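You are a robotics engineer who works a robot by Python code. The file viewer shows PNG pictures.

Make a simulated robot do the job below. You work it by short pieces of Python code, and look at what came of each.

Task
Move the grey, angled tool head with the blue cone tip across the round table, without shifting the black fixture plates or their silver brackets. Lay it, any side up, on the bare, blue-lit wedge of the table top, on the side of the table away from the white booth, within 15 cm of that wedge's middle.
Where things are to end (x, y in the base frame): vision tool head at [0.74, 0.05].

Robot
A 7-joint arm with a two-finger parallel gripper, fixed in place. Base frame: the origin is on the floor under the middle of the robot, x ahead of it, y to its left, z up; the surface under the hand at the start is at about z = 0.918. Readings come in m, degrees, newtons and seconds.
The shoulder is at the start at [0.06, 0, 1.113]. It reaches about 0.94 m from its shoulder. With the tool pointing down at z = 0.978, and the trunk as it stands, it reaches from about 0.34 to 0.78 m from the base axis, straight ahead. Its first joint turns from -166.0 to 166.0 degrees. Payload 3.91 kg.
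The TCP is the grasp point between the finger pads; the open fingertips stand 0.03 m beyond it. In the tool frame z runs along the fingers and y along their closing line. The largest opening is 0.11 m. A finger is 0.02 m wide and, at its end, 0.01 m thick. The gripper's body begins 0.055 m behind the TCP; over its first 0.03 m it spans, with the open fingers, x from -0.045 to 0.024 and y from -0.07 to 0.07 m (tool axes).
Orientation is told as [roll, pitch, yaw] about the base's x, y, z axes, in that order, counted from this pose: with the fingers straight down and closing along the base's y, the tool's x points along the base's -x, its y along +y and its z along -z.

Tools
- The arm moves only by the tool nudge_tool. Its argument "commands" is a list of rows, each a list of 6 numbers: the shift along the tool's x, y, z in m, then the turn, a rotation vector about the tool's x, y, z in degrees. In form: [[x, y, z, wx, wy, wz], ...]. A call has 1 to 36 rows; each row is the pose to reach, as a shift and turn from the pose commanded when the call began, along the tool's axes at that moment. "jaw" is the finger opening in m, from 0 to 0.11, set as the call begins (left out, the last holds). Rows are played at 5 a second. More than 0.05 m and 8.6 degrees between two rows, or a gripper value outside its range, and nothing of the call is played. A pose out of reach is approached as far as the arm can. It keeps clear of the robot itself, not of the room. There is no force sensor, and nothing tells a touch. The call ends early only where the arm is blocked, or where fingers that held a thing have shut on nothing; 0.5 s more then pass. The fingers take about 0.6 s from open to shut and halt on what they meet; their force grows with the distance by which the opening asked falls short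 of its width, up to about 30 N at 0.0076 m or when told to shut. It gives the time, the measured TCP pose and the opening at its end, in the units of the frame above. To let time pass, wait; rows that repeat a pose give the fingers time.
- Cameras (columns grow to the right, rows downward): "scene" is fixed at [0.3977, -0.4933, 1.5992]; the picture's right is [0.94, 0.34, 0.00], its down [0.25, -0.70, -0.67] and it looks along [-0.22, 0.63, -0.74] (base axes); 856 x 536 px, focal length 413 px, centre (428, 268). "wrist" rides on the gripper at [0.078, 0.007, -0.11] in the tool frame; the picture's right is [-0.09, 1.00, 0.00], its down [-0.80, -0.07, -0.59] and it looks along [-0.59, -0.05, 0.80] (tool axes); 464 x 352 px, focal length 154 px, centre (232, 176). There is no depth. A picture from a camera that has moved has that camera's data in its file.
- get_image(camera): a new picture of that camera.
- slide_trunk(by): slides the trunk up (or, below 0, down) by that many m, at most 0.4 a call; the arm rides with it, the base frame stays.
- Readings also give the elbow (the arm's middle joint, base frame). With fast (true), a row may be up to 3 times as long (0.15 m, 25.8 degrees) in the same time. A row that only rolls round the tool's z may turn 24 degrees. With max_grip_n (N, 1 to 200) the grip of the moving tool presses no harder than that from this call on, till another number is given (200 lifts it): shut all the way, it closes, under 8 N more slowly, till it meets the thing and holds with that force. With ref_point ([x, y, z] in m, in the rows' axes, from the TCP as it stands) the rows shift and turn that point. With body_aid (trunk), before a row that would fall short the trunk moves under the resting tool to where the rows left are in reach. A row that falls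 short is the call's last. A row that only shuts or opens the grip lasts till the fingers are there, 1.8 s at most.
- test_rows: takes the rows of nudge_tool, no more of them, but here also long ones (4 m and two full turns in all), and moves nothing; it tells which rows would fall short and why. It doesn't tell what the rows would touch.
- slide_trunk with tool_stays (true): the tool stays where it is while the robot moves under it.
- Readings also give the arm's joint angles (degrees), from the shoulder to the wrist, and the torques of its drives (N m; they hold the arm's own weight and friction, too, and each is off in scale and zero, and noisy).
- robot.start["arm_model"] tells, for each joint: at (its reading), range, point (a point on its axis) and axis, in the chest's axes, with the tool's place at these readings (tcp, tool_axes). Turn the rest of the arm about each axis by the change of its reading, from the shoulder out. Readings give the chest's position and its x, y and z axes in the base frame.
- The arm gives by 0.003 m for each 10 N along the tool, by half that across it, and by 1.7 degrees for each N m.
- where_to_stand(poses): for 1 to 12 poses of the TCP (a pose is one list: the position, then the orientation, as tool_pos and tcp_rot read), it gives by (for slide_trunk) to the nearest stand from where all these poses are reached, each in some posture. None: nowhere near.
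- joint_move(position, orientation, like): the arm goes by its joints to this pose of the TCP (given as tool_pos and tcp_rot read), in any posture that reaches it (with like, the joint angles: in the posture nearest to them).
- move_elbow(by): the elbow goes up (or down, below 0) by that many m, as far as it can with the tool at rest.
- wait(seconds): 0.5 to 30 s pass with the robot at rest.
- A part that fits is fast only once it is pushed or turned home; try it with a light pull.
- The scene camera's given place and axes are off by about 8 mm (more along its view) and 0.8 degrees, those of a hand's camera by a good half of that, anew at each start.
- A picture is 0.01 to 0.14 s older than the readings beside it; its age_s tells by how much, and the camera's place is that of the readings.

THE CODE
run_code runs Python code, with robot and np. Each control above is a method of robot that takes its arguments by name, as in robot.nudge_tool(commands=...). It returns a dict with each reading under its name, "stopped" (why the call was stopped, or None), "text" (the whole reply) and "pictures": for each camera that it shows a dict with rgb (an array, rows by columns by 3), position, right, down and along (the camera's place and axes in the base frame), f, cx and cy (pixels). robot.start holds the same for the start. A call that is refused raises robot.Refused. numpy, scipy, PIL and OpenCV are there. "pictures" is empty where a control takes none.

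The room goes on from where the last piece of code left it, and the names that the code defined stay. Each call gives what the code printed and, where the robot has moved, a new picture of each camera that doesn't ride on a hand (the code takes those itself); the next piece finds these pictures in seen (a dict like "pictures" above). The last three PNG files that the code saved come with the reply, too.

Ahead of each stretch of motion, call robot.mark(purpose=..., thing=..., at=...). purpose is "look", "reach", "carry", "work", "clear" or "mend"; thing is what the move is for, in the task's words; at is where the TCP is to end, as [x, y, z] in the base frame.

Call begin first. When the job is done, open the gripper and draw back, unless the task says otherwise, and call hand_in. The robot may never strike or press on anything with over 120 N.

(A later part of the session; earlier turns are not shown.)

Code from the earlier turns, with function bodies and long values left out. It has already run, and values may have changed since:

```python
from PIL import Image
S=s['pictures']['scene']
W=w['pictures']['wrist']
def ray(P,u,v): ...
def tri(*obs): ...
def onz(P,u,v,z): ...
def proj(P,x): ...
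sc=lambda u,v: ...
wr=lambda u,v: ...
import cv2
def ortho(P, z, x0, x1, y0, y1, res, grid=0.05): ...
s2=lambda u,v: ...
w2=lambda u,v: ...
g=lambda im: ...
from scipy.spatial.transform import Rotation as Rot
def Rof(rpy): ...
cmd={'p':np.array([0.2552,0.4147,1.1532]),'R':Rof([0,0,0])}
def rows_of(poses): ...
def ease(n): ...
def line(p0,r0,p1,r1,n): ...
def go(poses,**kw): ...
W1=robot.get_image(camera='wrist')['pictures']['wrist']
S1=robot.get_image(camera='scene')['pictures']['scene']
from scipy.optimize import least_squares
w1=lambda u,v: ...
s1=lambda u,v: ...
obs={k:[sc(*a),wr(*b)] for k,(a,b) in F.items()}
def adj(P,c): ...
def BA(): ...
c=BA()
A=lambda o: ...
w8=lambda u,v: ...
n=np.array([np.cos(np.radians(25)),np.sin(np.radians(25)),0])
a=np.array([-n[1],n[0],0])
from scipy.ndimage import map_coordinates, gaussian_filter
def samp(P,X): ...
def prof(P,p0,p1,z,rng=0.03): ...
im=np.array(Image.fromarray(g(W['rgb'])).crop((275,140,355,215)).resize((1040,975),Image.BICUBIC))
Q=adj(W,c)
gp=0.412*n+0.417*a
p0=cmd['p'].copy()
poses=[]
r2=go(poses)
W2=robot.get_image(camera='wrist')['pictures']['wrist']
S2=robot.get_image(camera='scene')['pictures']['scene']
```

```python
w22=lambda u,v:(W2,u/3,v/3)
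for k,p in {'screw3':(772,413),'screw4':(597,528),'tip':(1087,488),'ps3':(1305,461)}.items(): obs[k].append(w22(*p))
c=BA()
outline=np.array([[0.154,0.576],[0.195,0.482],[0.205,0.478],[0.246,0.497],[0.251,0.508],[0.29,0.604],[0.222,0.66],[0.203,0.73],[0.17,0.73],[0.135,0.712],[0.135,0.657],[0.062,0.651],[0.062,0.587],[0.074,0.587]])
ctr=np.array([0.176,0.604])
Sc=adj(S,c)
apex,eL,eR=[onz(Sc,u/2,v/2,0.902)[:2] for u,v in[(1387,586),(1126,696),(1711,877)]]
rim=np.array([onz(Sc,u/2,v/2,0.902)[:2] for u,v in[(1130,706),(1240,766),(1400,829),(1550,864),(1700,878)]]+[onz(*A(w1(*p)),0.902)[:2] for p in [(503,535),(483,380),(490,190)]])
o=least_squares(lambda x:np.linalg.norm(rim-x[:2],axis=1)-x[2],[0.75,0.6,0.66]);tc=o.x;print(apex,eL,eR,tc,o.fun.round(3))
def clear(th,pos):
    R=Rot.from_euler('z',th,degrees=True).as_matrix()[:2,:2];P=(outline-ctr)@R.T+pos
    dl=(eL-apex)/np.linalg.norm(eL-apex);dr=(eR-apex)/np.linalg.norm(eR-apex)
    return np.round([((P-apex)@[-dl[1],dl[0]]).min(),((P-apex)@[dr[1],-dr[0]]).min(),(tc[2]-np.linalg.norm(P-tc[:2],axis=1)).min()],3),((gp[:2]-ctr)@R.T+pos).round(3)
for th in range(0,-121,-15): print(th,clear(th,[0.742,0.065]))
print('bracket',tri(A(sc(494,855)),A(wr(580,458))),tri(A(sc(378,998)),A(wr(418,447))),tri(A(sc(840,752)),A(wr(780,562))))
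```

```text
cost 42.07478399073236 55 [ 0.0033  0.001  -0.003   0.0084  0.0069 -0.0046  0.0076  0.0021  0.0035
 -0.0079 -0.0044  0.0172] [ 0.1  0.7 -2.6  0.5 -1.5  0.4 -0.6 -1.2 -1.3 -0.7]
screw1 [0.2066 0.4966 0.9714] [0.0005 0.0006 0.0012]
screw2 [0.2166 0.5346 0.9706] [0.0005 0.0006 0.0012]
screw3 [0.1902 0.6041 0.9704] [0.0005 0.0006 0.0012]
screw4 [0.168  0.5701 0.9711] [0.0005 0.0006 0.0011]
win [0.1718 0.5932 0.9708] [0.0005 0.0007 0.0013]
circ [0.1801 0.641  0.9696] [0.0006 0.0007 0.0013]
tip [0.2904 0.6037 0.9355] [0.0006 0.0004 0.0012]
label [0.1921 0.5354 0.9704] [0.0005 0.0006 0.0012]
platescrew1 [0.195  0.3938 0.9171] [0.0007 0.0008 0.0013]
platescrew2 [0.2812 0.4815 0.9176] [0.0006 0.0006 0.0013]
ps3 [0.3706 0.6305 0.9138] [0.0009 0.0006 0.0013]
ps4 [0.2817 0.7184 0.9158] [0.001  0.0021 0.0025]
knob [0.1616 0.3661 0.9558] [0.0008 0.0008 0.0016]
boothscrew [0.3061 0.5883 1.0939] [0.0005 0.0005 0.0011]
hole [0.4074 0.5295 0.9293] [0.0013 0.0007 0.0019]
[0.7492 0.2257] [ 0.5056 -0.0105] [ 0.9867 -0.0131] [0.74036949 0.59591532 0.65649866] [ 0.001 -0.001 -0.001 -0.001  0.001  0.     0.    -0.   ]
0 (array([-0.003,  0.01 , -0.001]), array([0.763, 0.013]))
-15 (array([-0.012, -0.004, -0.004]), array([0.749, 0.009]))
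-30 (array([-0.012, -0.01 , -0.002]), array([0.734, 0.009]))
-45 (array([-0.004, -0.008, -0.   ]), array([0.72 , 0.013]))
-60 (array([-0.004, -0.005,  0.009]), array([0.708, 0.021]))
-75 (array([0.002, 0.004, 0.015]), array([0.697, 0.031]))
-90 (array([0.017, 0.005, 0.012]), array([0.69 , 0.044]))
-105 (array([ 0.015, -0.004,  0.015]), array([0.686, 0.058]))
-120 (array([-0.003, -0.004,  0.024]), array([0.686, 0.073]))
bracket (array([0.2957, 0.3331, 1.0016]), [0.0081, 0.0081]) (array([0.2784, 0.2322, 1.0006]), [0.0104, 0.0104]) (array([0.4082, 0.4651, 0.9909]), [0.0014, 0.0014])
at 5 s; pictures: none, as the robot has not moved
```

```python
prof(W2,[0.34,0.622],[0.29,0.672],0.916,0.03)
for z in (0.914,0.916,0.918): print(z,onz(*A(w22(1215,535)),z),onz(*A(w1(1019,406)),z),onz(*A(wr(931,457)),z))
for z in (0.898,0.900,0.902): print(z,onz(*A(w22(1178,508)),z))
print(tri(A(w22(1215,535)),A(w1(1019,406)),A(wr(931,457))))
for q2,q1 in [((633,344),(482,100)),((707,375),(570,137)),((653,515),(496,354)),((591,495),(420,322)),((772,413),(652,199)),((597,528),(421,380))]:
    print(tri(A(w22(*q2)),A(w8(*q1))), tri(w22(*q2),w8(*q1))[0])
for th in (-84,-87,-90,-93): print(th,clear(th,[0.738,0.052]))
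print(robot.test_rows(commands=rows_of([([0.19,0.545,1.09],[0,0,-65]),([0.24,0.42,1.11],[0,0,-70]),([0.45,0.25,1.11],[0,0,-110]),([0.687,0.029,1.09],[0,0,-153]),([0.687,0.029,0.933],[0,0,-153])]))['text'])
```

```text
cam offset 0.1169 height 0.1295
[(-30, 33), (-29, 34), (-28, 37), (-27, 41), (-26, 45), (-25, 50), (-24, 52), (-23, 57), (-22, 63), (-21, 67), (-20, 73), (-19, 73), (-18, 74), (-17, 74), (-16, 75), (-15, 75), (-14, 75), (-13, 73), (-12, 79), (-11, 83), (-10, 86), (-9, 88), (-8, 91), (-7, 97), (-6, 71), (-5, 13), (-4, 6), (-3, 7), (-2, 7), (-1, 7), (0, 7), (1, 7), (2, 7), (3, 7), (4, 7), (5, 6), (6, 6), (7, 4), (8, 9), (9, 46), (10, 59), (11, 65), (12, 77), (13, 91), (14, 105), (15, 116), (16, 126), (17, 134), (18, 140), (19, 146), (20, 151), (21, 156), (22, 160), (23, 164), (24, 168), (25, 172), (26, 175), (27, 178), (28, 181), (29, 182)]
0.914 [0.3721 0.6001 0.914 ] [0.3684 0.6013 0.914 ] [0.3697 0.6017 0.914 ]
0.916 [0.369  0.6005 0.916 ] [0.3668 0.6015 0.916 ] [0.3686 0.6006 0.916 ]
0.918 [0.3659 0.6009 0.918 ] [0.3652 0.6017 0.918 ] [0.3674 0.5996 0.918 ]
0.898 [0.3717 0.6006 0.898 ]
0.9 [0.3689 0.601  0.9   ]
0.902 [0.3661 0.6014 0.902 ]
(array([0.3682, 0.6009, 0.9158]), [0.0007, 0.0011, 0.0005])
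(array([0.1652, 0.6074, 0.973 ]), [0.0003, 0.0003]) [0.1669 0.6034 0.9687]
(array([0.1772, 0.6076, 0.9744]), [0.0004, 0.0004]) [0.1793 0.6031 0.9679]
(array([0.1773, 0.5783, 0.9728]), [0.0002, 0.0002]) [0.179  0.5739 0.9688]
(array([0.1655, 0.5785, 0.9729]), [0.0005, 0.0005]) [0.1671 0.5746 0.9695]
(array([0.1904, 0.6042, 0.97  ]), [0.0004, 0.0004]) [0.1929 0.5995 0.9637]
(array([0.1681, 0.5706, 0.9718]), [0.0003, 0.0003]) [0.1697 0.5665 0.9683]
-84 (array([ 0.017,  0.021, -0.001]), array([0.689, 0.026]))
-87 (array([ 0.02 ,  0.019, -0.001]), array([0.687, 0.028]))
-90 (array([ 0.023,  0.017, -0.001]), array([0.686, 0.031]))
-93 (array([ 0.027,  0.014, -0.001]), array([0.685, 0.034]))
every row is in reach
at 5 s; pictures: scene
```

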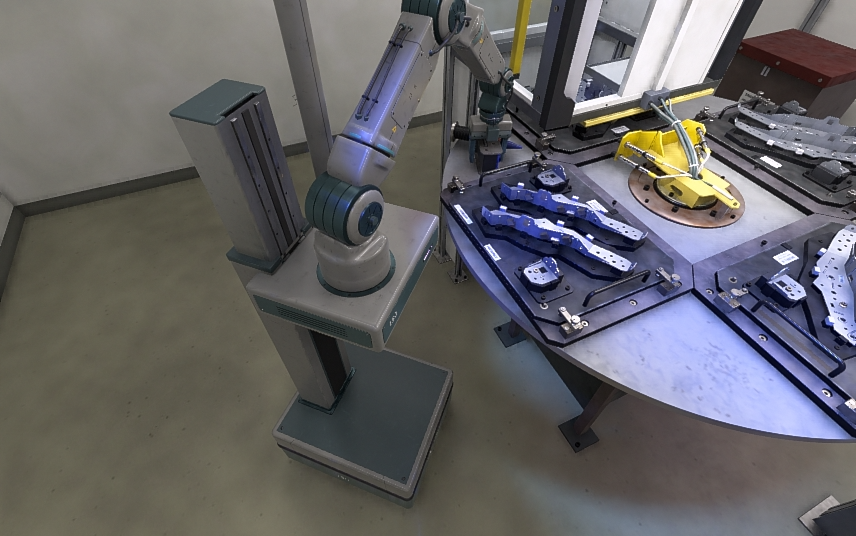

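```python
def plane(o1,o2):
    p,d1=ray(*A(o1));_,d2=ray(*A(o2));m=np.cross(d1,d2);return p,m/np.linalg.norm(m)
def cut(pl,o):
    p,d=ray(*A(o));x=p+d*((pl[0]-p)@pl[1])/(d@pl[1]);return x.round(4),round(x[0]+x[1],4)
pl=plane(wr(985,485),wr(1392,180))
print('sill bottom',[cut(pl,w1(*q)) for q in[(1047,10),(1046,300),(1046,555)]])
pl=plane(wr(1010,513),wr(1392,238))
print('sill top',[cut(pl,w1(*q)) for q in[(1182,10),(1113,612)]])
print('switch',tri(A(s1(470,645)),A(wr(1259,165))))
print('far corner',onz(*A(w2(1152,402)),0.972),onz(*A(w2(1243,232)),0.972))
print('plate handle',tri(A(sc(375,808)),A(wr(662,310))),tri(A(sc(662,722)),A(wr(822,450))))
```

```text
sill bottom [(array([0.2256, 0.6785, 1.0231]), np.float64(0.9041)), (array([0.2616, 0.638 , 1.0291]), np.float64(0.8996)), (array([0.3161, 0.5776, 1.0374]), np.float64(0.8938))]
sill top [(array([0.243 , 0.6824, 1.0355]), np.float64(0.9254)), (array([0.3266, 0.5768, 1.0587]), np.float64(0.9034))]
switch (array([0.1861, 0.691 , 0.9806]), [0.0007, 0.0007])
far corner [0.2028 0.7265 0.972 ] [0.1699 0.7257 0.972 ]
plate handle (array([0.2273, 0.3942, 0.9632]), [0.0019, 0.0019]) (array([0.3291, 0.4971, 0.9659]), [0.0001, 0.0001])
at 5 s; pictures: none, as the robot has not moved
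```

```python
gq=gp.copy();gq[2]=0.9333
r3=go([(gq,[0,0,-65])],jaw=0.0)
W3=robot.get_image(camera='wrist')['pictures']['wrist'];W3['Rt']=Rof(r3['tcp_rot']);W3['pt']=np.array(r3['tool_pos'])
if 0.053<r3['finger_gap']<0.064:
    robot.mark(purpose='carry',thing='grey, angled tool head with the blue cone tip',at=[0.687,0.028,0.934])
    poses=[(gq+np.array([-0.015*s*s,-0.005*s*s,0.025*s]),[0,0,-65]) for s in ease(5)]
    r4=go(poses)
    W4=robot.get_image(camera='wrist')['pictures']['wrist'];W4['Rt']=Rof(r4['tcp_rot']);W4['pt']=np.array(r4['tool_pos'])
    Image.fromarray(g(np.hstack([W3['rgb'],W4['rgb']]))).resize((1856,704),Image.LANCZOS).save('w.png')
else: Image.fromarray(g(W3['rgb'])).resize((1392,1056),Image.LANCZOS).save('w.png')
S4=robot.get_image(camera='scene')['pictures']['scene']
Image.fromarray(g(S4['rgb'])).crop((430,20,590,190)).resize((1120,1190),Image.LANCZOS).save('s_crop.png')
```

```text
t: 6.0
tool_pos: [0.1976, 0.5513, 0.9331]
tcp_rot: [-0.1, 0.1, -65.1]
finger_gap: 0.0601
joint angles: [-77.6, 44.4, -2.4, 90.4, 2.5, 45.3, 139.3]
joint torques: [0.45, -19.97, -1.96, -5.7, -0.24, 0.47, -0.12]
elbow: [0.1252, 0.283, 1.3565]
joints allow a turn about the tool's z of: [70.0, -360.0]
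trunk travel left (down, up): [-0.558, 0.052]
chest position: [0.0004, -0.0003, 1.1125]
chest axes: [[1.0, 0.0002, 0.0001], [-0.0002, 1.0, -0.0005], [-0.0001, 0.0005, 1.0]]
t: 8.0
tool_pos: [0.1813, 0.5462, 0.9574]
tcp_rot: [0.1, -0.5, -65.5]
finger_gap: 0.0599
joint angles: [-79.7, 41.1, -3.0, 92.0, 2.2, 47.2, 141.4]
joint torques: [-1.31, -24.82, -0.94, -9.98, 0.03, 0.32, -0.37]
elbow: [0.113, 0.2731, 1.3741]
joints allow a turn about the tool's z of: [60.0, -360.0]
trunk travel left (down, up): [-0.558, 0.052]
chest position: [0.0005, 0.0022, 1.1126]
chest axes: [[1.0, 0.0, -0.0003], [0.0, 1.0, -0.0011], [0.0003, 0.0011, 1.0]]
at 8 s; pictures: scene, w.png, s_crop.png
```

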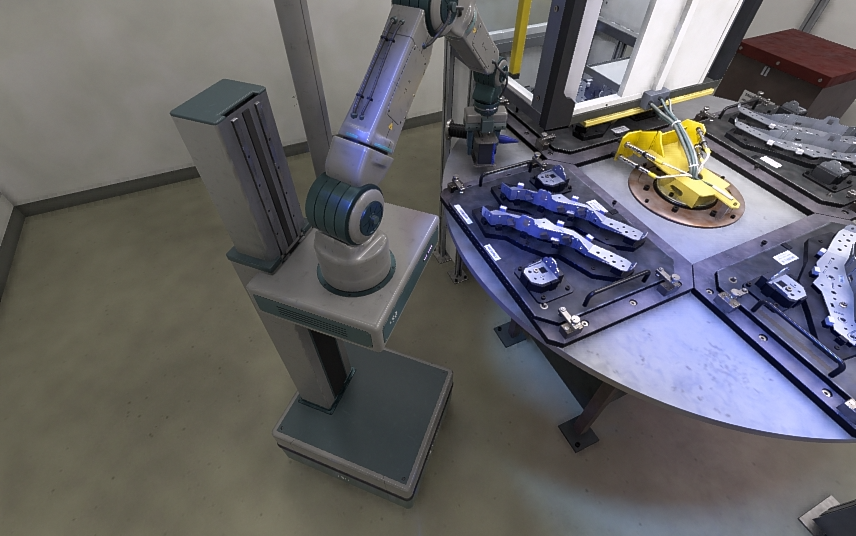

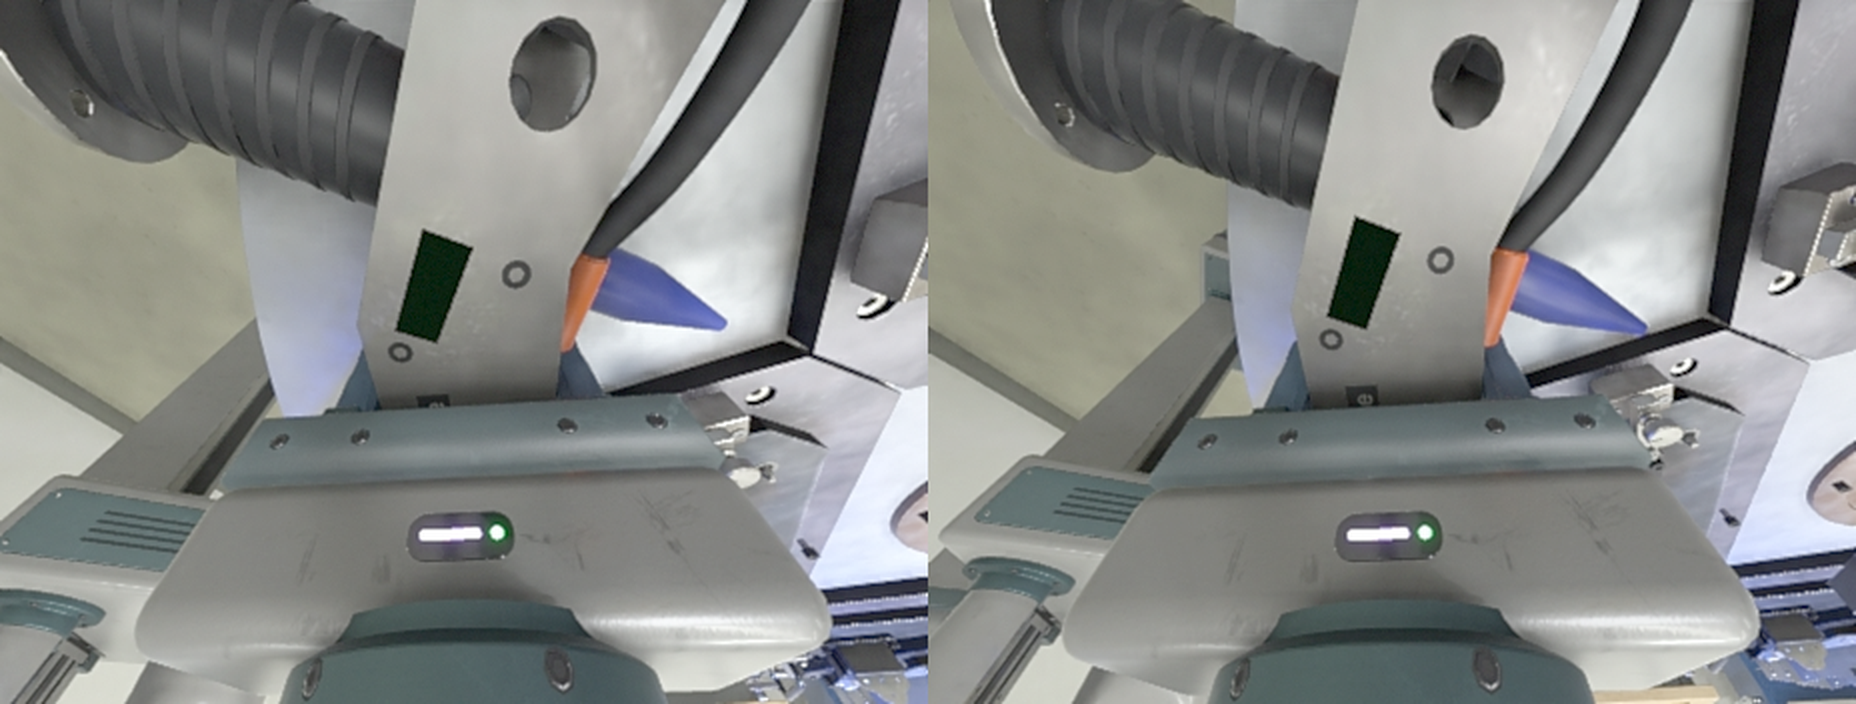

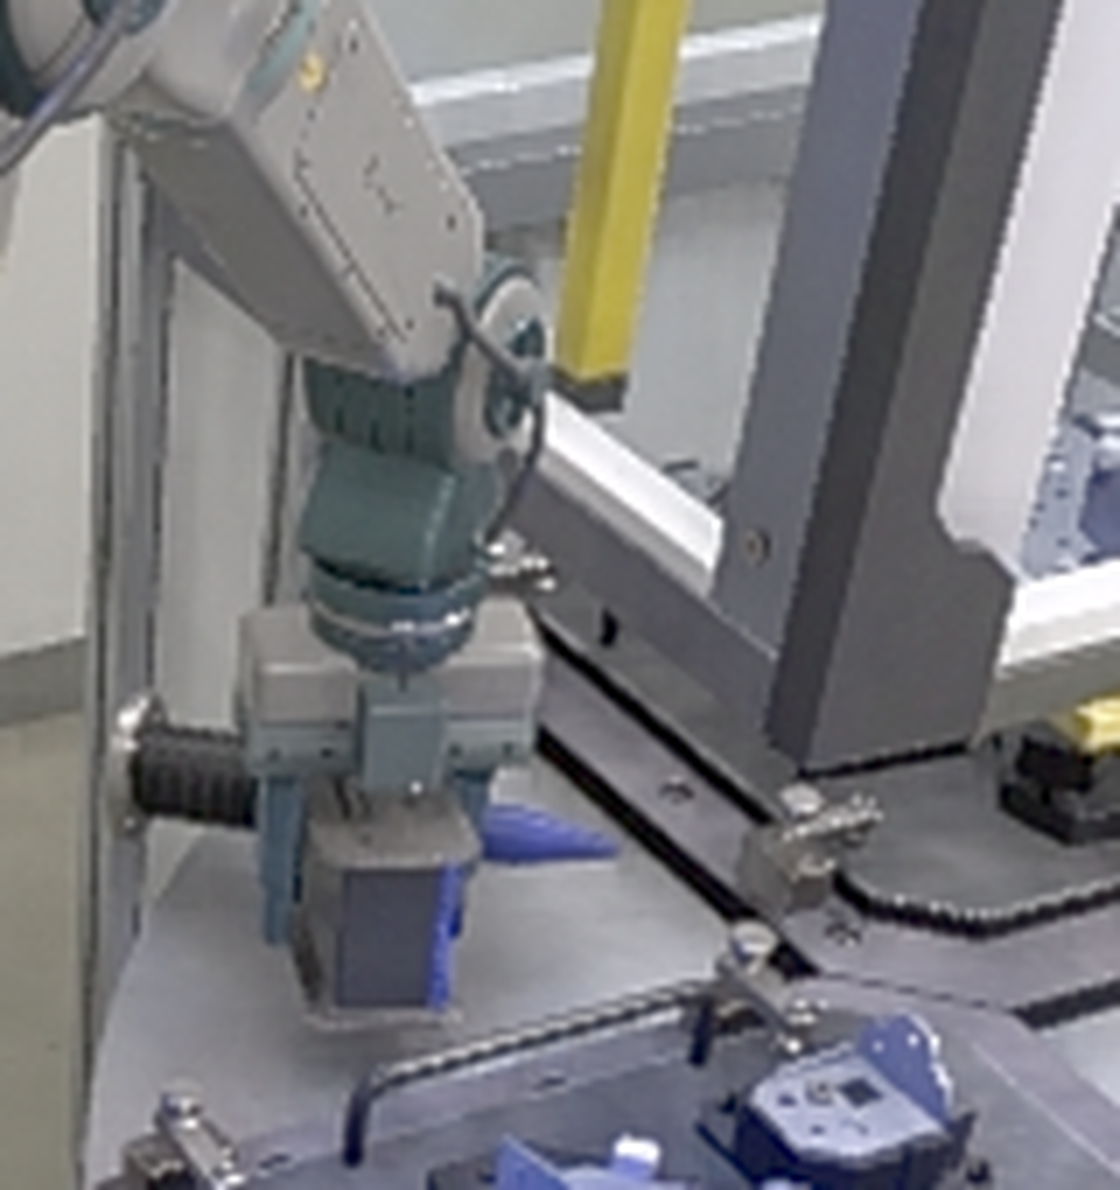

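```python
h2=lambda P,u,v:(P,(u%928)/2,v/2)
ref={'w1':((423,229),0.9725),'w2':((473,248),0.9725),'w3':((437,343),0.9725),'w4':((396,330),0.9725),'s3':((516,274),0.972),'s4':((400,352),0.972),'tip':((727,324),0.9365),'hole':((553,74),0.972)}
M={k:onz(*A(h2(W3,*p)),z) for k,(p,z) in ref.items()}
M['bolt']=tri(A(h2(W3,82,103)),A(w1(427,158)))[0];print(M)
far=np.array([[0.203,0.728,0.901],[0.17,0.728,0.901],[0.205,0.478,0.901],[0.251,0.508,0.901],[0.154,0.576,0.901]])
def fit(P,uv):
    Q=adj(P,c);piv=np.r_[gp[:2],0.97]
    T=lambda x,X:Rot.from_rotvec(x[3:]).apply(X-piv)+piv+x[:3]
    dR=P['Rt']@W3['Rt'].T
    x0=np.r_[dR@(piv-W3['pt'])+P['pt']-piv,Rot.from_matrix(dR).as_rotvec()]
    o=least_squares(lambda x:np.concatenate([proj(Q,T(x,M[k]))-uv[k] for k in uv]),x0)
    x=o.x;rel=P['Rt'].T@Rot.from_rotvec(x[3:]).as_matrix()@W3['Rt']
    print('rms',np.sqrt((o.fun**2).mean()).round(2),'rot in tool',Rot.from_matrix(rel).as_rotvec(degrees=True).round(1),'pivot in tool',(P['Rt'].T@(T(x,piv)-P['pt'])).round(4),'was',(W3['Rt'].T@(piv-W3['pt'])).round(4))
    print('rpy',Rot.from_rotvec(x[3:]).as_euler('xyz',degrees=True).round(1),'centre',T(x,np.r_[ctr,0.937]).round(4));print(T(x,far).round(4))
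    return lambda X:T(x,X)
uv4={k:np.array(h2(W4,*p)[1:]) for k,p in {'w1':(1355,216),'w2':(1401,234),'w3':(1367,329),'w4':(1327,317),'s3':(1441,260),'s4':(1331,340),'tip':(1647,329),'hole':(1468,82),'bolt':(1065,114)}.items()}
T4=fit(W4,uv4)
```

```text
{'w1': array([0.1667, 0.6082, 0.9725]), 'w2': array([0.1791, 0.6082, 0.9725]), 'w3': array([0.1792, 0.5788, 0.9725]), 'w4': array([0.167 , 0.579 , 0.9725]), 's3': array([0.1917, 0.6057, 0.972 ]), 's4': array([0.1698, 0.5714, 0.972 ]), 'tip': array([0.2929, 0.6051, 0.9365]), 'hole': array([0.1815, 0.6422, 0.972 ]), 'bolt': array([0.0791, 0.601 , 0.9502])}
rms 0.42 rot in tool [-0.  -6.7  0.5] pivot in tool [ 0.0011 -0.0003 -0.034 ] was [ 0.0009 -0.0001 -0.0369]
rpy [-6.5 -3.3 -0.7] centre [0.162  0.5955 0.9515]
[[0.1933 0.7142 0.9034]
 [0.1603 0.7146 0.9015]
 [0.1907 0.4659 0.9317]
 [0.2372 0.4951 0.931 ]
 [0.1416 0.5638 0.9177]]
at 8 s; pictures: none, as the robot has not moved
```

```python
p0=cmd['p'].copy()
poses=[(p0+np.array([-0.018*s*s,-0.010*s*s,0.05*s]),[0,0,-65]) for s in ease(7)]
r5=go(poses)
def wpic(r):
    P=robot.get_image(camera='wrist')['pictures']['wrist'];P['Rt']=Rof(r['tcp_rot']);P['pt']=np.array(r['tool_pos']);return P
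W5=wpic(r5)
Image.fromarray(g(W5['rgb'])).resize((1392,1056),Image.LANCZOS).save('w.png')
S5=robot.get_image(camera='scene')['pictures']['scene']
Image.fromarray(g(S5['rgb'])).crop((430,20,590,190)).resize((1120,1190),Image.LANCZOS).save('s_crop.png')
```

```text
t: 10.0
tool_pos: [0.1634, 0.5374, 1.0094]
tcp_rot: [-0.4, -0.3, -64.8]
finger_gap: 0.0599
joint angles: [-81.0, 35.0, -2.9, 93.5, 2.2, 52.0, 142.1]
joint torques: [-0.18, -27.12, -1.37, -12.12, 0.2, -0.55, -0.1]
elbow: [0.1, 0.2427, 1.3986]
joints allow a turn about the tool's z of: [50.0, -360.0]
trunk travel left (down, up): [-0.558, 0.052]
chest position: [0.0005, 0.0025, 1.1126]
chest axes: [[1.0, 0.0, -0.0003], [0.0, 1.0, -0.0014], [0.0003, 0.0014, 1.0]]
at 10 s; pictures: scene, w.png, s_crop.png
```

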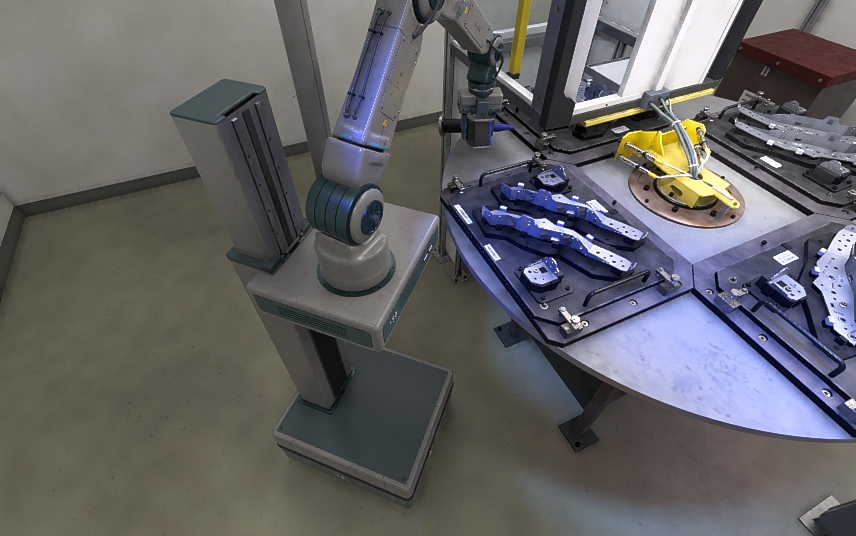

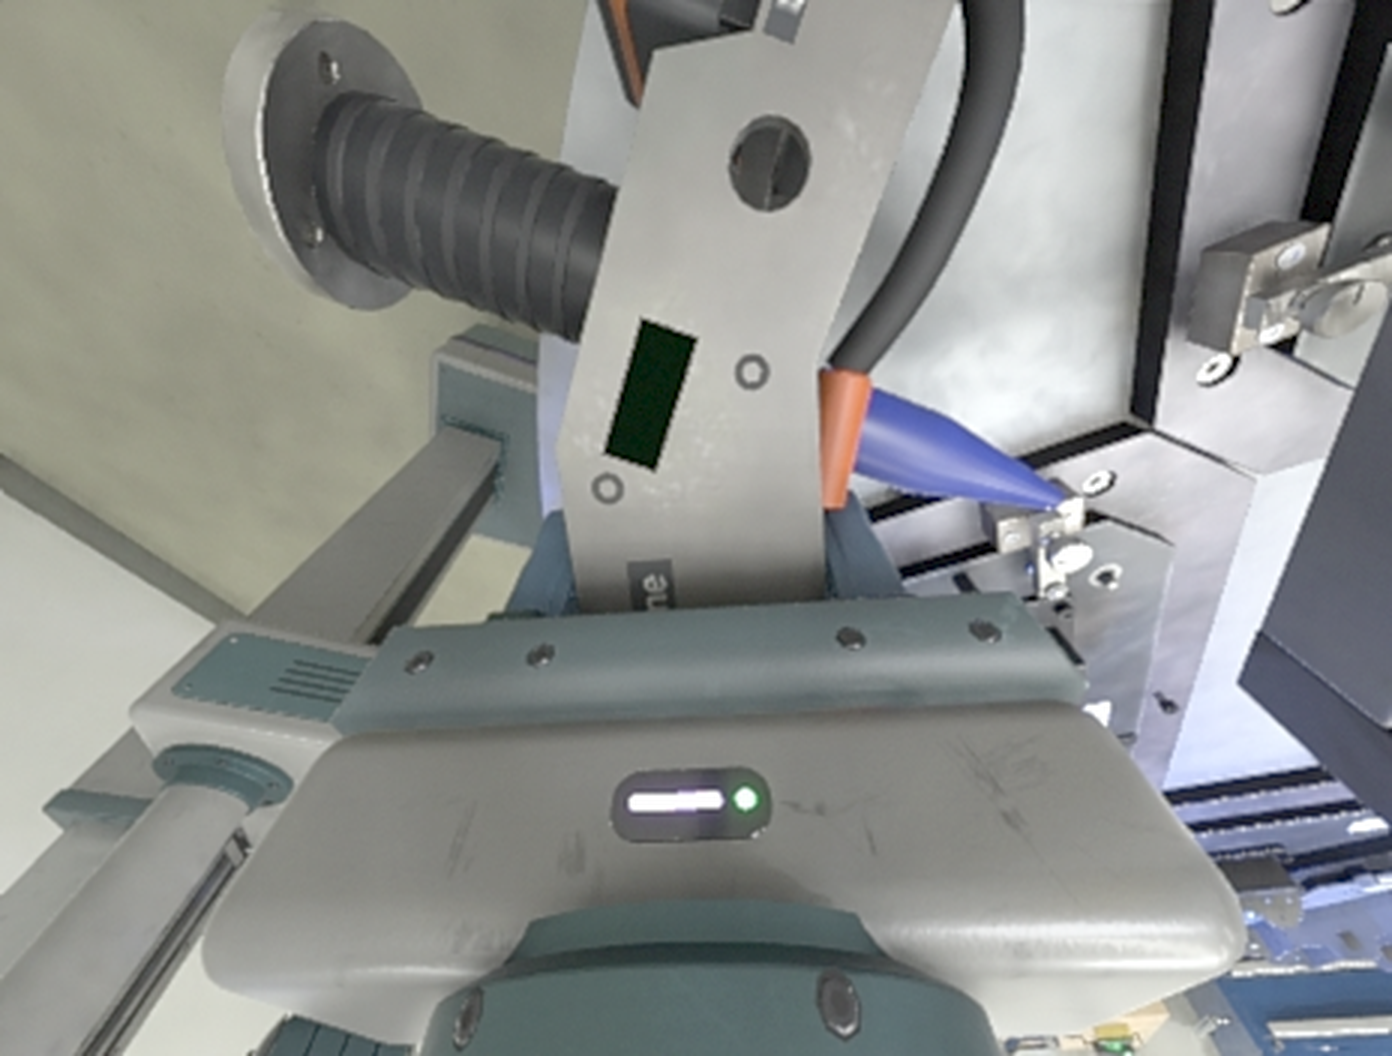

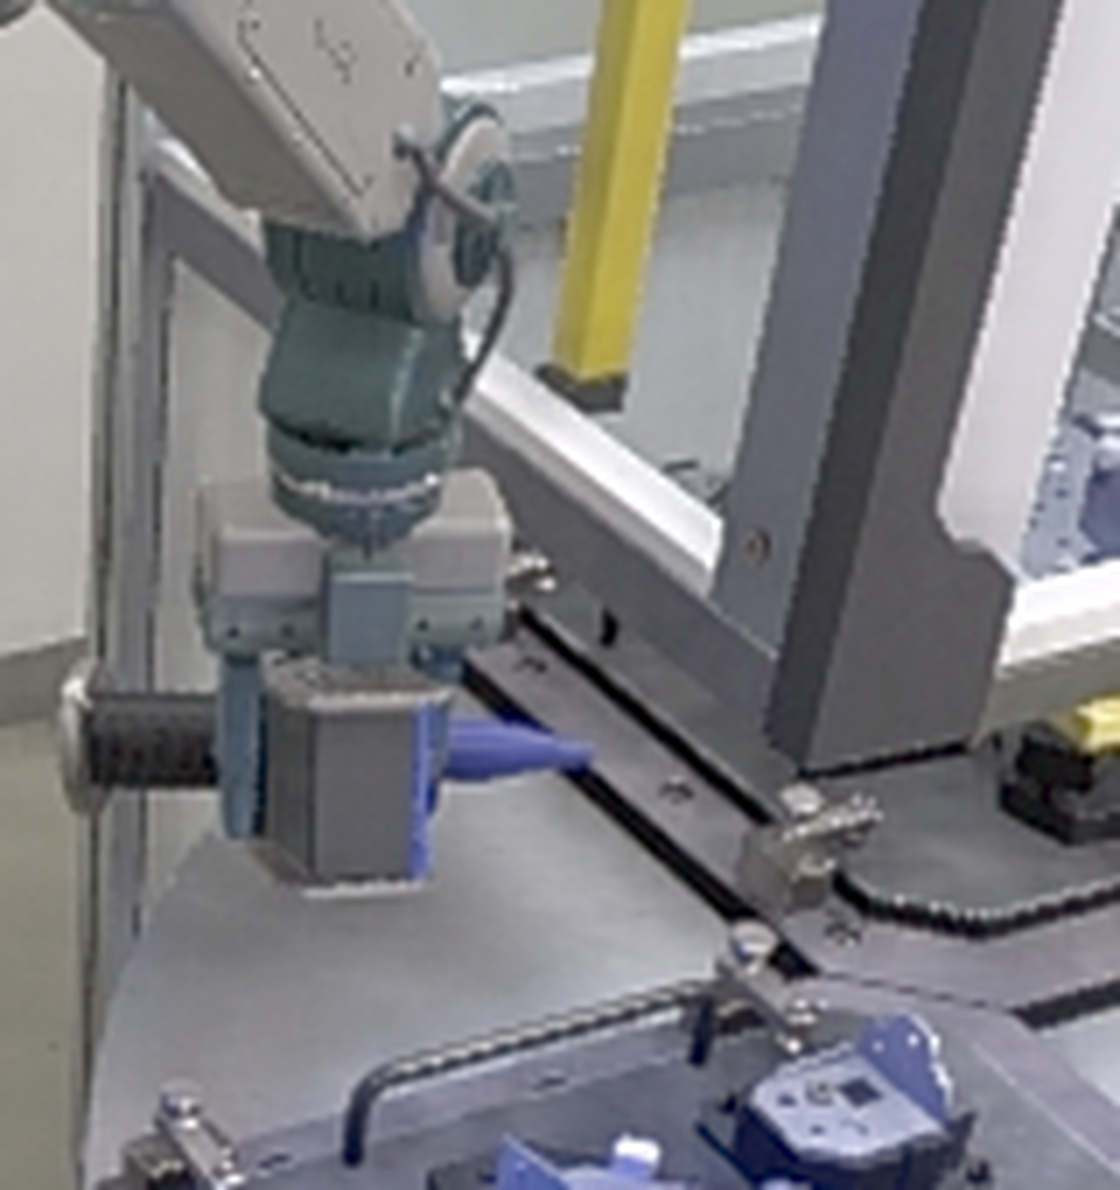

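```python
uv5={k:np.array(p)/3 for k,p in {'w1':(641,317),'w2':(699,339),'w3':(656,472),'w4':(602,454),'s3':(752,372),'s4':(607,489),'tip':(1070,506),'hole':(769,163),'bolt':(313,233)}.items()}
T5=fit(W5,uv5)
rr=robot.get_image(camera='wrist');print(rr['text'])
W5b=wpic(r5)
def track(Pa,uva,Pb,keys=('w1','w2','w3','w4','s3','s4','hole','bolt')):
    ga,gb=[cv2.resize(cv2.cvtColor(P['rgb'],cv2.COLOR_RGB2GRAY),None,fx=4,fy=4,interpolation=cv2.INTER_CUBIC) for P in(Pa,Pb)]
    out={}
    for k in keys:
        u,v=(uva[k]*4).round().astype(int);h=68 if k=='hole' else 32;m=40
        R=cv2.matchTemplate(gb[v-h-m:v+h+m,u-h-m:u+h+m],ga[v-h:v+h,u-h:u+h],cv2.TM_CCOEFF_NORMED)
        _,q,_,l=cv2.minMaxLoc(R);d=(np.array(l)-m)/4
        print(k,d,round(q,2),end='; ')
        if q>0.7: out[k]=uva[k]+d
    print();return out
_=track(W5,uv5,W5b)
```

```text
rms 0.56 rot in tool [ -0.9 -20.8  -1. ] pivot in tool [ 0.0003 -0.0006 -0.0314] was [ 0.0009 -0.0001 -0.0369]
rpy [-19.2  -9.1   2.9] centre [0.1476 0.5751 0.9898]
[[0.1807 0.6821 0.9201]
 [0.1482 0.6804 0.9149]
 [0.1817 0.4458 1.0018]
 [0.2272 0.4765 0.9993]
 [0.1318 0.5359 0.9619]]
taken
w1 [0. 0.] 1.0; w2 [0. 0.] 1.0; w3 [0. 0.] 1.0; w4 [0. 0.] 1.0; s3 [0. 0.] 1.0; s4 [0. 0.] 1.0; hole [0. 0.] 1.0; bolt [0. 0.] 1.0;
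at 10 s; pictures: none, as the robot has not moved
```

```python
from scipy.interpolate import BSpline
body=np.array([np.r_[p,z] for p in outline for z in(0.901,0.975)])
Bt=(T5(body)-W5['pt'])@W5['Rt']
Gt=np.array([[x,y,z] for x in(-0.045,0.03) for y in(-0.07,0.07) for z in(-0.055,-0.12)]+[[0.11,0.025,-0.12],[0.11,-0.015,-0.12]])
p0=cmd['p'].copy()
CP=np.array([p0,[0.155,0.50,1.08],[0.165,0.40,1.155],[0.33,0.26,1.165],[0.56,0.125,1.16],[0.705,0.05,1.125],[0.719,0.045,1.04]])
k=3;kn=np.r_[[0]*k,np.linspace(0,1,len(CP)-k+1),[1]*k];sp=BSpline(kn,CP,k)
D=sp(np.linspace(0,1,1000));L=np.r_[0,np.cumsum(np.linalg.norm(np.diff(D,axis=0),axis=1))]
N=28;t=(np.arange(N)+0.5)/N;v=np.sin(np.pi/2*np.clip(np.minimum(t,1-t)/0.3,0,1));sN=np.cumsum(v)/v.sum()
carry=[]
for s in sN:
    p=np.array([np.interp(s*L[-1],L,D[:,i]) for i in range(3)])
    h=np.clip((s-0.14)/0.8,0,1);h=3*h*h-2*h**3
    carry.append((p,[0,0,-65-87*h]))
pp=p0
for p,r in carry:
    B=Bt@Rof(r).T+p;Al=np.vstack([B,Gt@Rof(r).T+p])
    d1=(0.893-Al[:,0]-Al[:,1])/1.414;d2=(0.17-(Al[:,1]-Al[:,0]))/1.414
    print(p.round(3),round(r[2]),'step',np.linalg.norm(p-pp).round(3),'booth',np.hypot(np.maximum(d1,0),np.maximum(d2,0)).min().round(3),'low',B[B[:,2].argmin()].round(3),'hub',np.linalg.norm(Al[:,:2]-[0.74,0.6],axis=1).min().round(2));pp=p
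print(robot.test_rows(commands=rows_of(carry))['text'])
```

```text
[0.164 0.535 1.012] -65 step 0.004 booth 0.013 low [0.149 0.681 0.918] hub 0.47
[0.163 0.53  1.021] -65 step 0.011 booth 0.017 low [0.148 0.676 0.927] hub 0.48
[0.161 0.52  1.037] -65 step 0.018 booth 0.025 low [0.147 0.666 0.943] hub 0.48
[0.16  0.506 1.057] -65 step 0.025 booth 0.036 low [0.146 0.652 0.963] hub 0.48
[0.161 0.486 1.08 ] -65 step 0.03 booth 0.049 low [0.146 0.632 0.986] hub 0.48
[0.165 0.46  1.103] -65 step 0.035 booth 0.065 low [0.151 0.606 1.009] hub 0.48
[0.175 0.43  1.124] -66 step 0.038 booth 0.078 low [0.163 0.576 1.03 ] hub 0.48
[0.193 0.397 1.14 ] -68 step 0.04 booth 0.084 low [0.185 0.544 1.046] hub 0.48
[0.217 0.366 1.15 ] -71 step 0.041 booth 0.083 low [0.218 0.513 1.056] hub 0.47
[0.245 0.337 1.156] -76 step 0.041 booth 0.076 low [0.258 0.483 1.062] hub 0.46
[0.275 0.31  1.16 ] -82 step 0.041 booth 0.068 low [0.303 0.454 1.066] hub 0.43
[0.307 0.285 1.162] -88 step 0.041 booth 0.081 low [0.35  0.425 1.068] hub 0.4
[0.34  0.261 1.162] -95 step 0.041 booth 0.109 low [0.4   0.395 1.068] hub 0.37
[0.374 0.239 1.163] -102 step 0.041 booth 0.146 low [0.45  0.364 1.069] hub 0.35
[0.408 0.217 1.162] -109 step 0.041 booth 0.158 low [0.5   0.331 1.068] hub 0.34
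[0.443 0.195 1.161] -117 step 0.041 booth 0.189 low [0.548 0.296 1.067] hub 0.33
[0.478 0.174 1.16 ] -124 step 0.041 booth 0.232 low [0.595 0.262 1.065] hub 0.34
[0.513 0.154 1.157] -131 step 0.041 booth 0.272 low [0.64  0.227 1.063] hub 0.35
[0.548 0.134 1.153] -137 step 0.041 booth 0.313 low [0.682 0.193 1.059] hub 0.34
[0.584 0.115 1.148] -142 step 0.041 booth 0.356 low [0.723 0.161 1.054] hub 0.35
[0.618 0.096 1.141] -147 step 0.04 booth 0.398 low [0.761 0.131 1.047] hub 0.36
[0.651 0.079 1.13 ] -150 step 0.038 booth 0.435 low [0.794 0.107 1.036] hub 0.38
[0.678 0.065 1.113] -151 step 0.035 booth 0.466 low [0.822 0.088 1.019] hub 0.4
[0.698 0.055 1.093] -152 step 0.03 booth 0.488 low [0.843 0.077 0.999] hub 0.41
[0.71  0.049 1.072] -152 step 0.025 booth 0.501 low [0.855 0.071 0.978] hub 0.42
[0.716 0.046 1.055] -152 step 0.018 booth 0.507 low [0.861 0.068 0.961] hub 0.42
[0.718 0.045 1.044] -152 step 0.011 booth 0.509 low [0.863 0.067 0.95 ] hub 0.42
[0.719 0.045 1.04 ] -152 step 0.004 booth 0.51 low [0.864 0.067 0.946] hub 0.42
every row is in reach
at 10 s; pictures: scene
```

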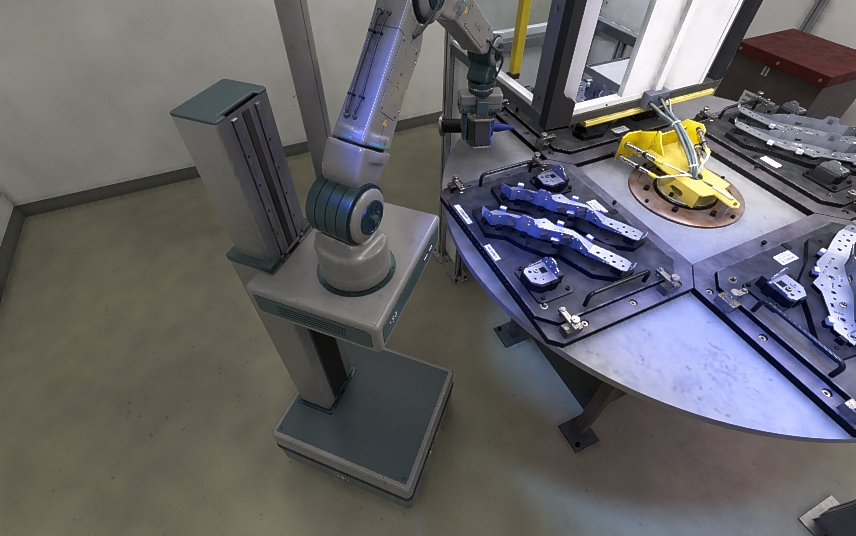

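```python
import time
time.sleep(1.5)
W5c=wpic(r5);u=track(W5,uv5,W5c)
if len(u)>=6 and max(np.abs(u[k]-uv5[k]).max() for k in u)<=0.5:
    robot.mark(purpose='carry',thing='grey, angled tool head with the blue cone tip',at=[0.687,0.028,0.942])
    r6=go(carry)
    W6=wpic(r6);uv6=track(W5,uv5,W6)
    Image.fromarray(g(W6['rgb'])).resize((1392,1056),Image.LANCZOS).save('w.png')
    S6=robot.get_image(camera='scene')['pictures']['scene']
    Image.fromarray(g(S6['rgb'])).crop((556,200,856,460)).resize((1200,1040),Image.LANCZOS).save('s_crop.png')
    if len(uv6)>=5: T6=fit(W6,uv6)
```

```text
w1 [0. 0.] 1.0; w2 [0. 0.] 1.0; w3 [0. 0.] 1.0; w4 [0. 0.] 1.0; s3 [0. 0.] 1.0; s4 [0. 0.] 1.0; hole [0. 0.] 1.0; bolt [0. 0.] 1.0; 
t: 16.2
tool_pos: [0.717, 0.0446, 1.0372]
tcp_rot: [-0.6, -0.6, -152.2]
finger_gap: 0.06
joint angles: [-18.6, 53.9, -32.3, 58.7, 26.8, 74.6, 142.4]
joint torques: [0.3, -32.67, -6.11, -12.62, 0.38, -0.54, -0.16]
elbow: [0.3742, 0.0828, 1.309]
joints allow a turn about the tool's z of: [40.0, -350.0]
trunk travel left (down, up): [-0.558, 0.052]
chest position: [0.0011, 0.0003, 1.1111]
chest axes: [[1.0, 0.0001, -0.0013], [-0.0001, 1.0, -0.0002], [0.0013, 0.0002, 1.0]]
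w1 [-0.25 -0.25] 1.0; w2 [-0.5 -0.5] 0.99; w3 [-0.25 -0.75] 0.99; w4 [ 0.   -0.75] 0.99; s3 [-0.5  -0.75] 0.98; s4 [ 0.  -0.5] 0.98; hole [-1.25  0.5 ] 0.97; bolt [0.75 0.75] 0.71; 
rms 0.48 rot in tool [  0.1 -20.7  -1.1] pivot in tool [ 0.0008 -0.0013 -0.0301] was [ 0.0009 -0.0001 -0.0369]
rpy [-19.9  -8.1 -84.4] centre [0.7537 0.0637 1.0161]
[[ 0.8611  0.0365  0.9446]
 [ 0.858   0.069   0.94  ]
 [ 0.6262  0.0237  1.0291]
 [ 0.6588 -0.0204  1.0255]
 [ 0.7135  0.0782  0.9889]]
at 16 s; pictures: scene, w.png, s_crop.png
```

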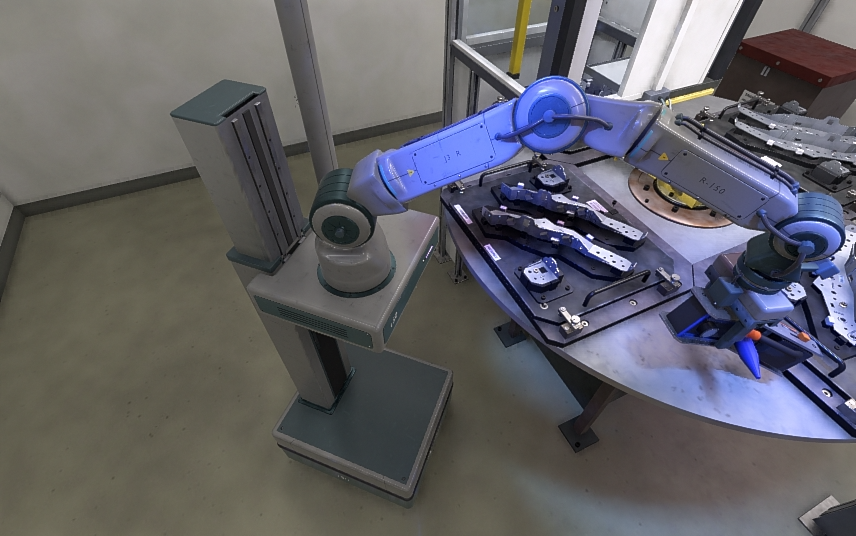

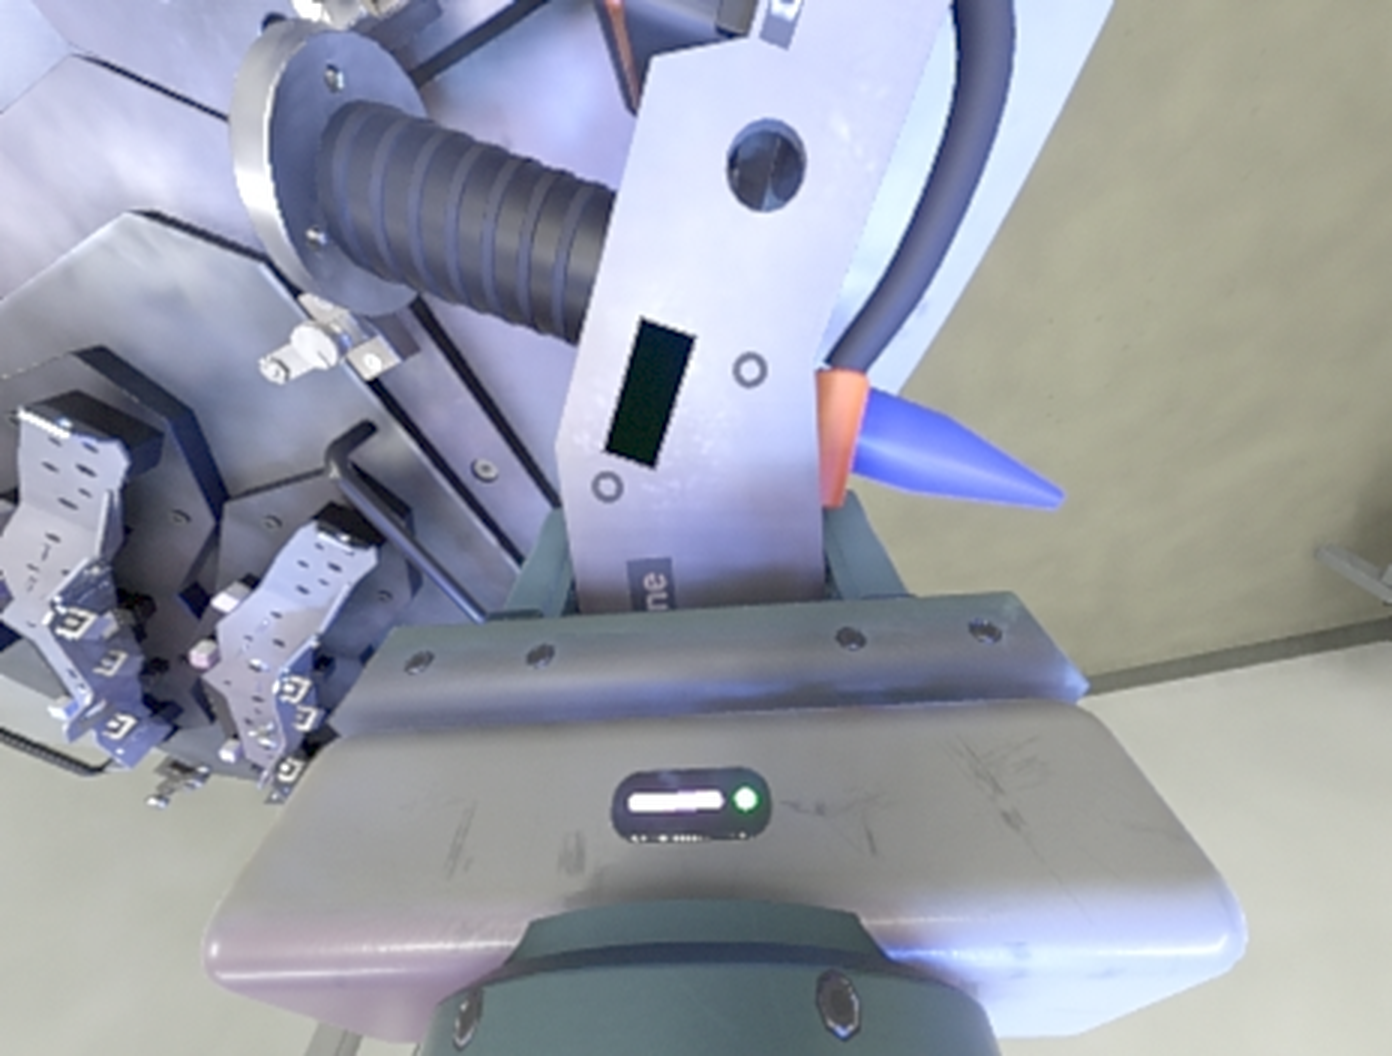

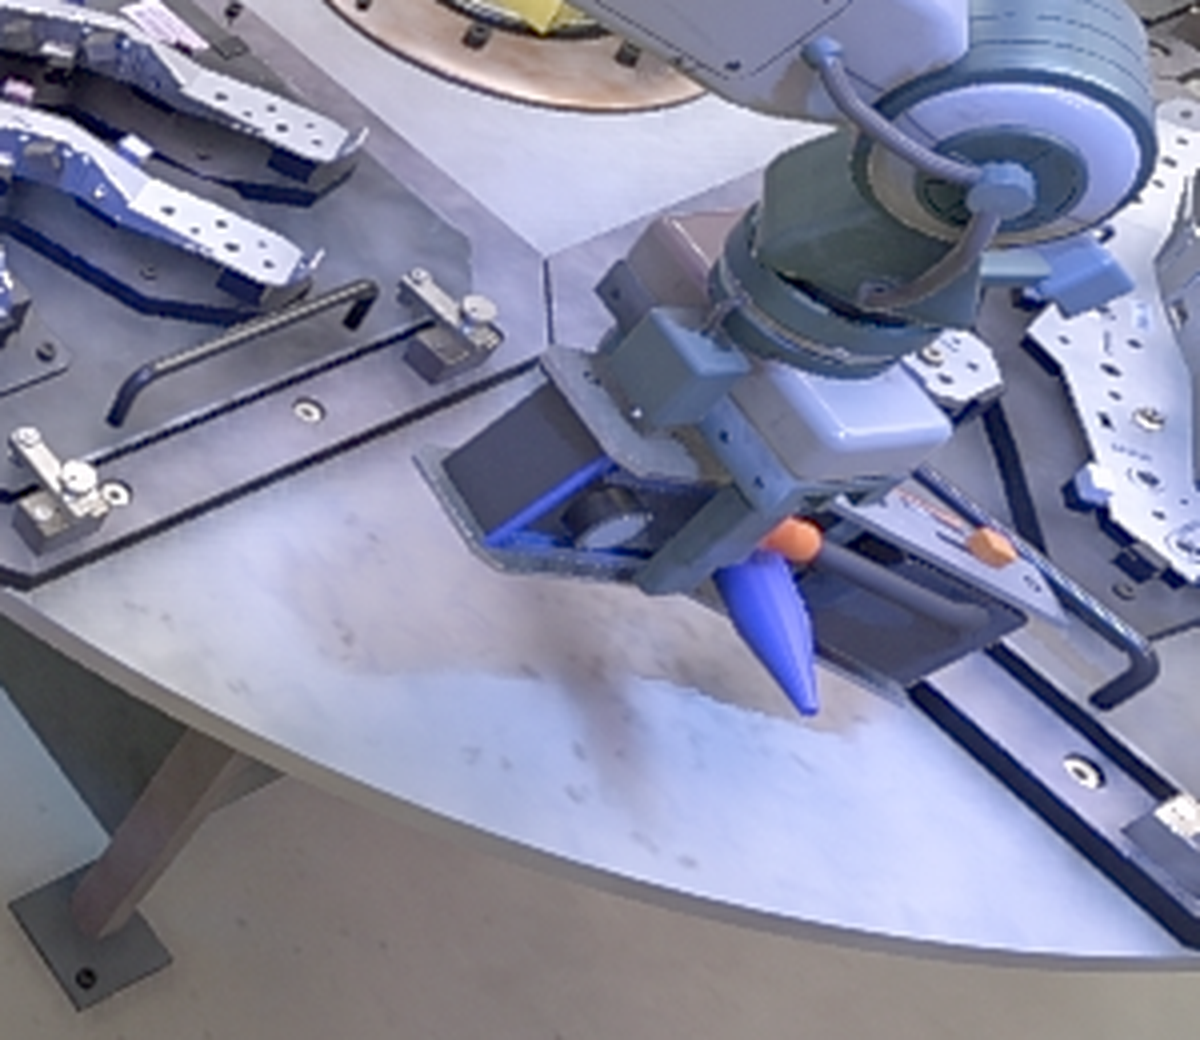

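```python
w6=lambda u,v:(W6,u/3,v/3); s6=lambda u,v:(S,556+u/4,200+v/4)
print('screw',tri(A(w6(485,469)),A(s6(308,410))),onz(*A(w6(485,469)),0.919),onz(*A(s6(308,410)),0.919))
print('knob',tri(A(w6(313,345)),A(s6(479,306))))
print('seam end',tri(A(w6(76,55)),A(s6(547,260))))
print('left edge',[onz(*A(w6(*q)),0.901) for q in[(425,300),(558,497)]],'rim',[onz(*A(w6(*q)),0.901) for q in[(1110,5),(1020,200),(902,392)]])
print('far corner seen',onz(*A(s6(908,706)),0.9446),'near corners',onz(*A(s6(415,460)),1.029),onz(*A(s6(500,575)),1.0255))
print('tip',tri(A(w6(1064,497)),A(s6(811,713))),T6(M['tip']))
```

```text
screw (array([0.6229, 0.1393, 0.9176]), [0.0007, 0.0007]) [0.6233 0.1396 0.919 ] [0.6226 0.1372 0.919 ]
knob (array([0.687 , 0.1967, 0.964 ]), [0.0006, 0.0006])
seam end (array([0.741 , 0.2911, 0.9243]), [0.0022, 0.0022])
left edge [array([0.6967, 0.1853, 0.901 ]), array([0.6079, 0.0981, 0.901 ])] rim [array([ 0.8977, -0.0375,  0.901 ]), array([ 0.8418, -0.0524,  0.901 ]), array([ 0.7519, -0.0599,  0.901 ])]
far corner seen [0.8645 0.0374 0.9446] near corners [0.6311 0.0244 1.029 ] [ 0.6647 -0.0204  1.0255]
tip (array([ 0.7676, -0.0505,  1.0342]), [0.0001, 0.0001]) [ 0.76576928 -0.05154736  1.03177005]
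at 16 s; pictures: none, as the robot has not moved
```

```python
p0=cmd['p'].copy();e=np.array([np.cos(np.radians(28)),np.sin(np.radians(28)),0])
pt=np.array([0.717,0.045,1.0005])
d=lambda t:0.171*np.cos(t)-0.069*np.sin(t);hh=lambda t:0.171*np.sin(t)+0.069*np.cos(t);t0=np.radians(21.4)
D=[p0+(pt-p0)*s for s in np.linspace(0,1,40)]+[pt-e*(d(t)-d(t0))+np.array([0,0,(hh(t)-hh(t0))/(hh(t0)-hh(0))*(1.0005-0.9425)]) for t in np.linspace(t0,0,60)[1:]]
D=np.array(D);L=np.r_[0,np.cumsum(np.linalg.norm(np.diff(D,axis=0),axis=1))]
N=15;t=(np.arange(N)+0.5)/N;v=np.sin(np.pi/2*np.clip(np.minimum(t/0.15,(1-t)/0.3),0,1));sN=np.cumsum(v)/v.sum()
poses=[(np.array([np.interp(s*L[-1],L,D[:,i]) for i in range(3)]),[0,0,-152]) for s in sN]
r7=go(poses)
W7=wpic(r7)
Image.fromarray(g(W7['rgb'])).resize((1392,1056),Image.LANCZOS).save('w.png')
S7=robot.get_image(camera='scene')['pictures']['scene']
Image.fromarray(g(S7['rgb'])).crop((556,200,856,460)).resize((1200,1040),Image.LANCZOS).save('s_crop.png')
```

```text
t: 19.6
tool_pos: [0.6836, 0.0255, 0.9439]
tcp_rot: [0.6, 1.6, -151.8]
finger_gap: 0.06
joint angles: [-19.9, 53.5, -30.2, 77.0, 29.5, 55.6, 135.5]
joint torques: [0.2, -25.42, -5.51, -7.99, 0.01, 0.28, -0.07]
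elbow: [0.3711, 0.0922, 1.3091]
joints allow a turn about the tool's z of: [50.0, -360.0]
trunk travel left (down, up): [-0.558, 0.052]
chest position: [0.0003, 0.0005, 1.1114]
chest axes: [[1.0, -0.0003, -0.0004], [0.0003, 1.0, -0.0001], [0.0004, 0.0001, 1.0]]
at 20 s; pictures: scene, w.png, s_crop.png
```

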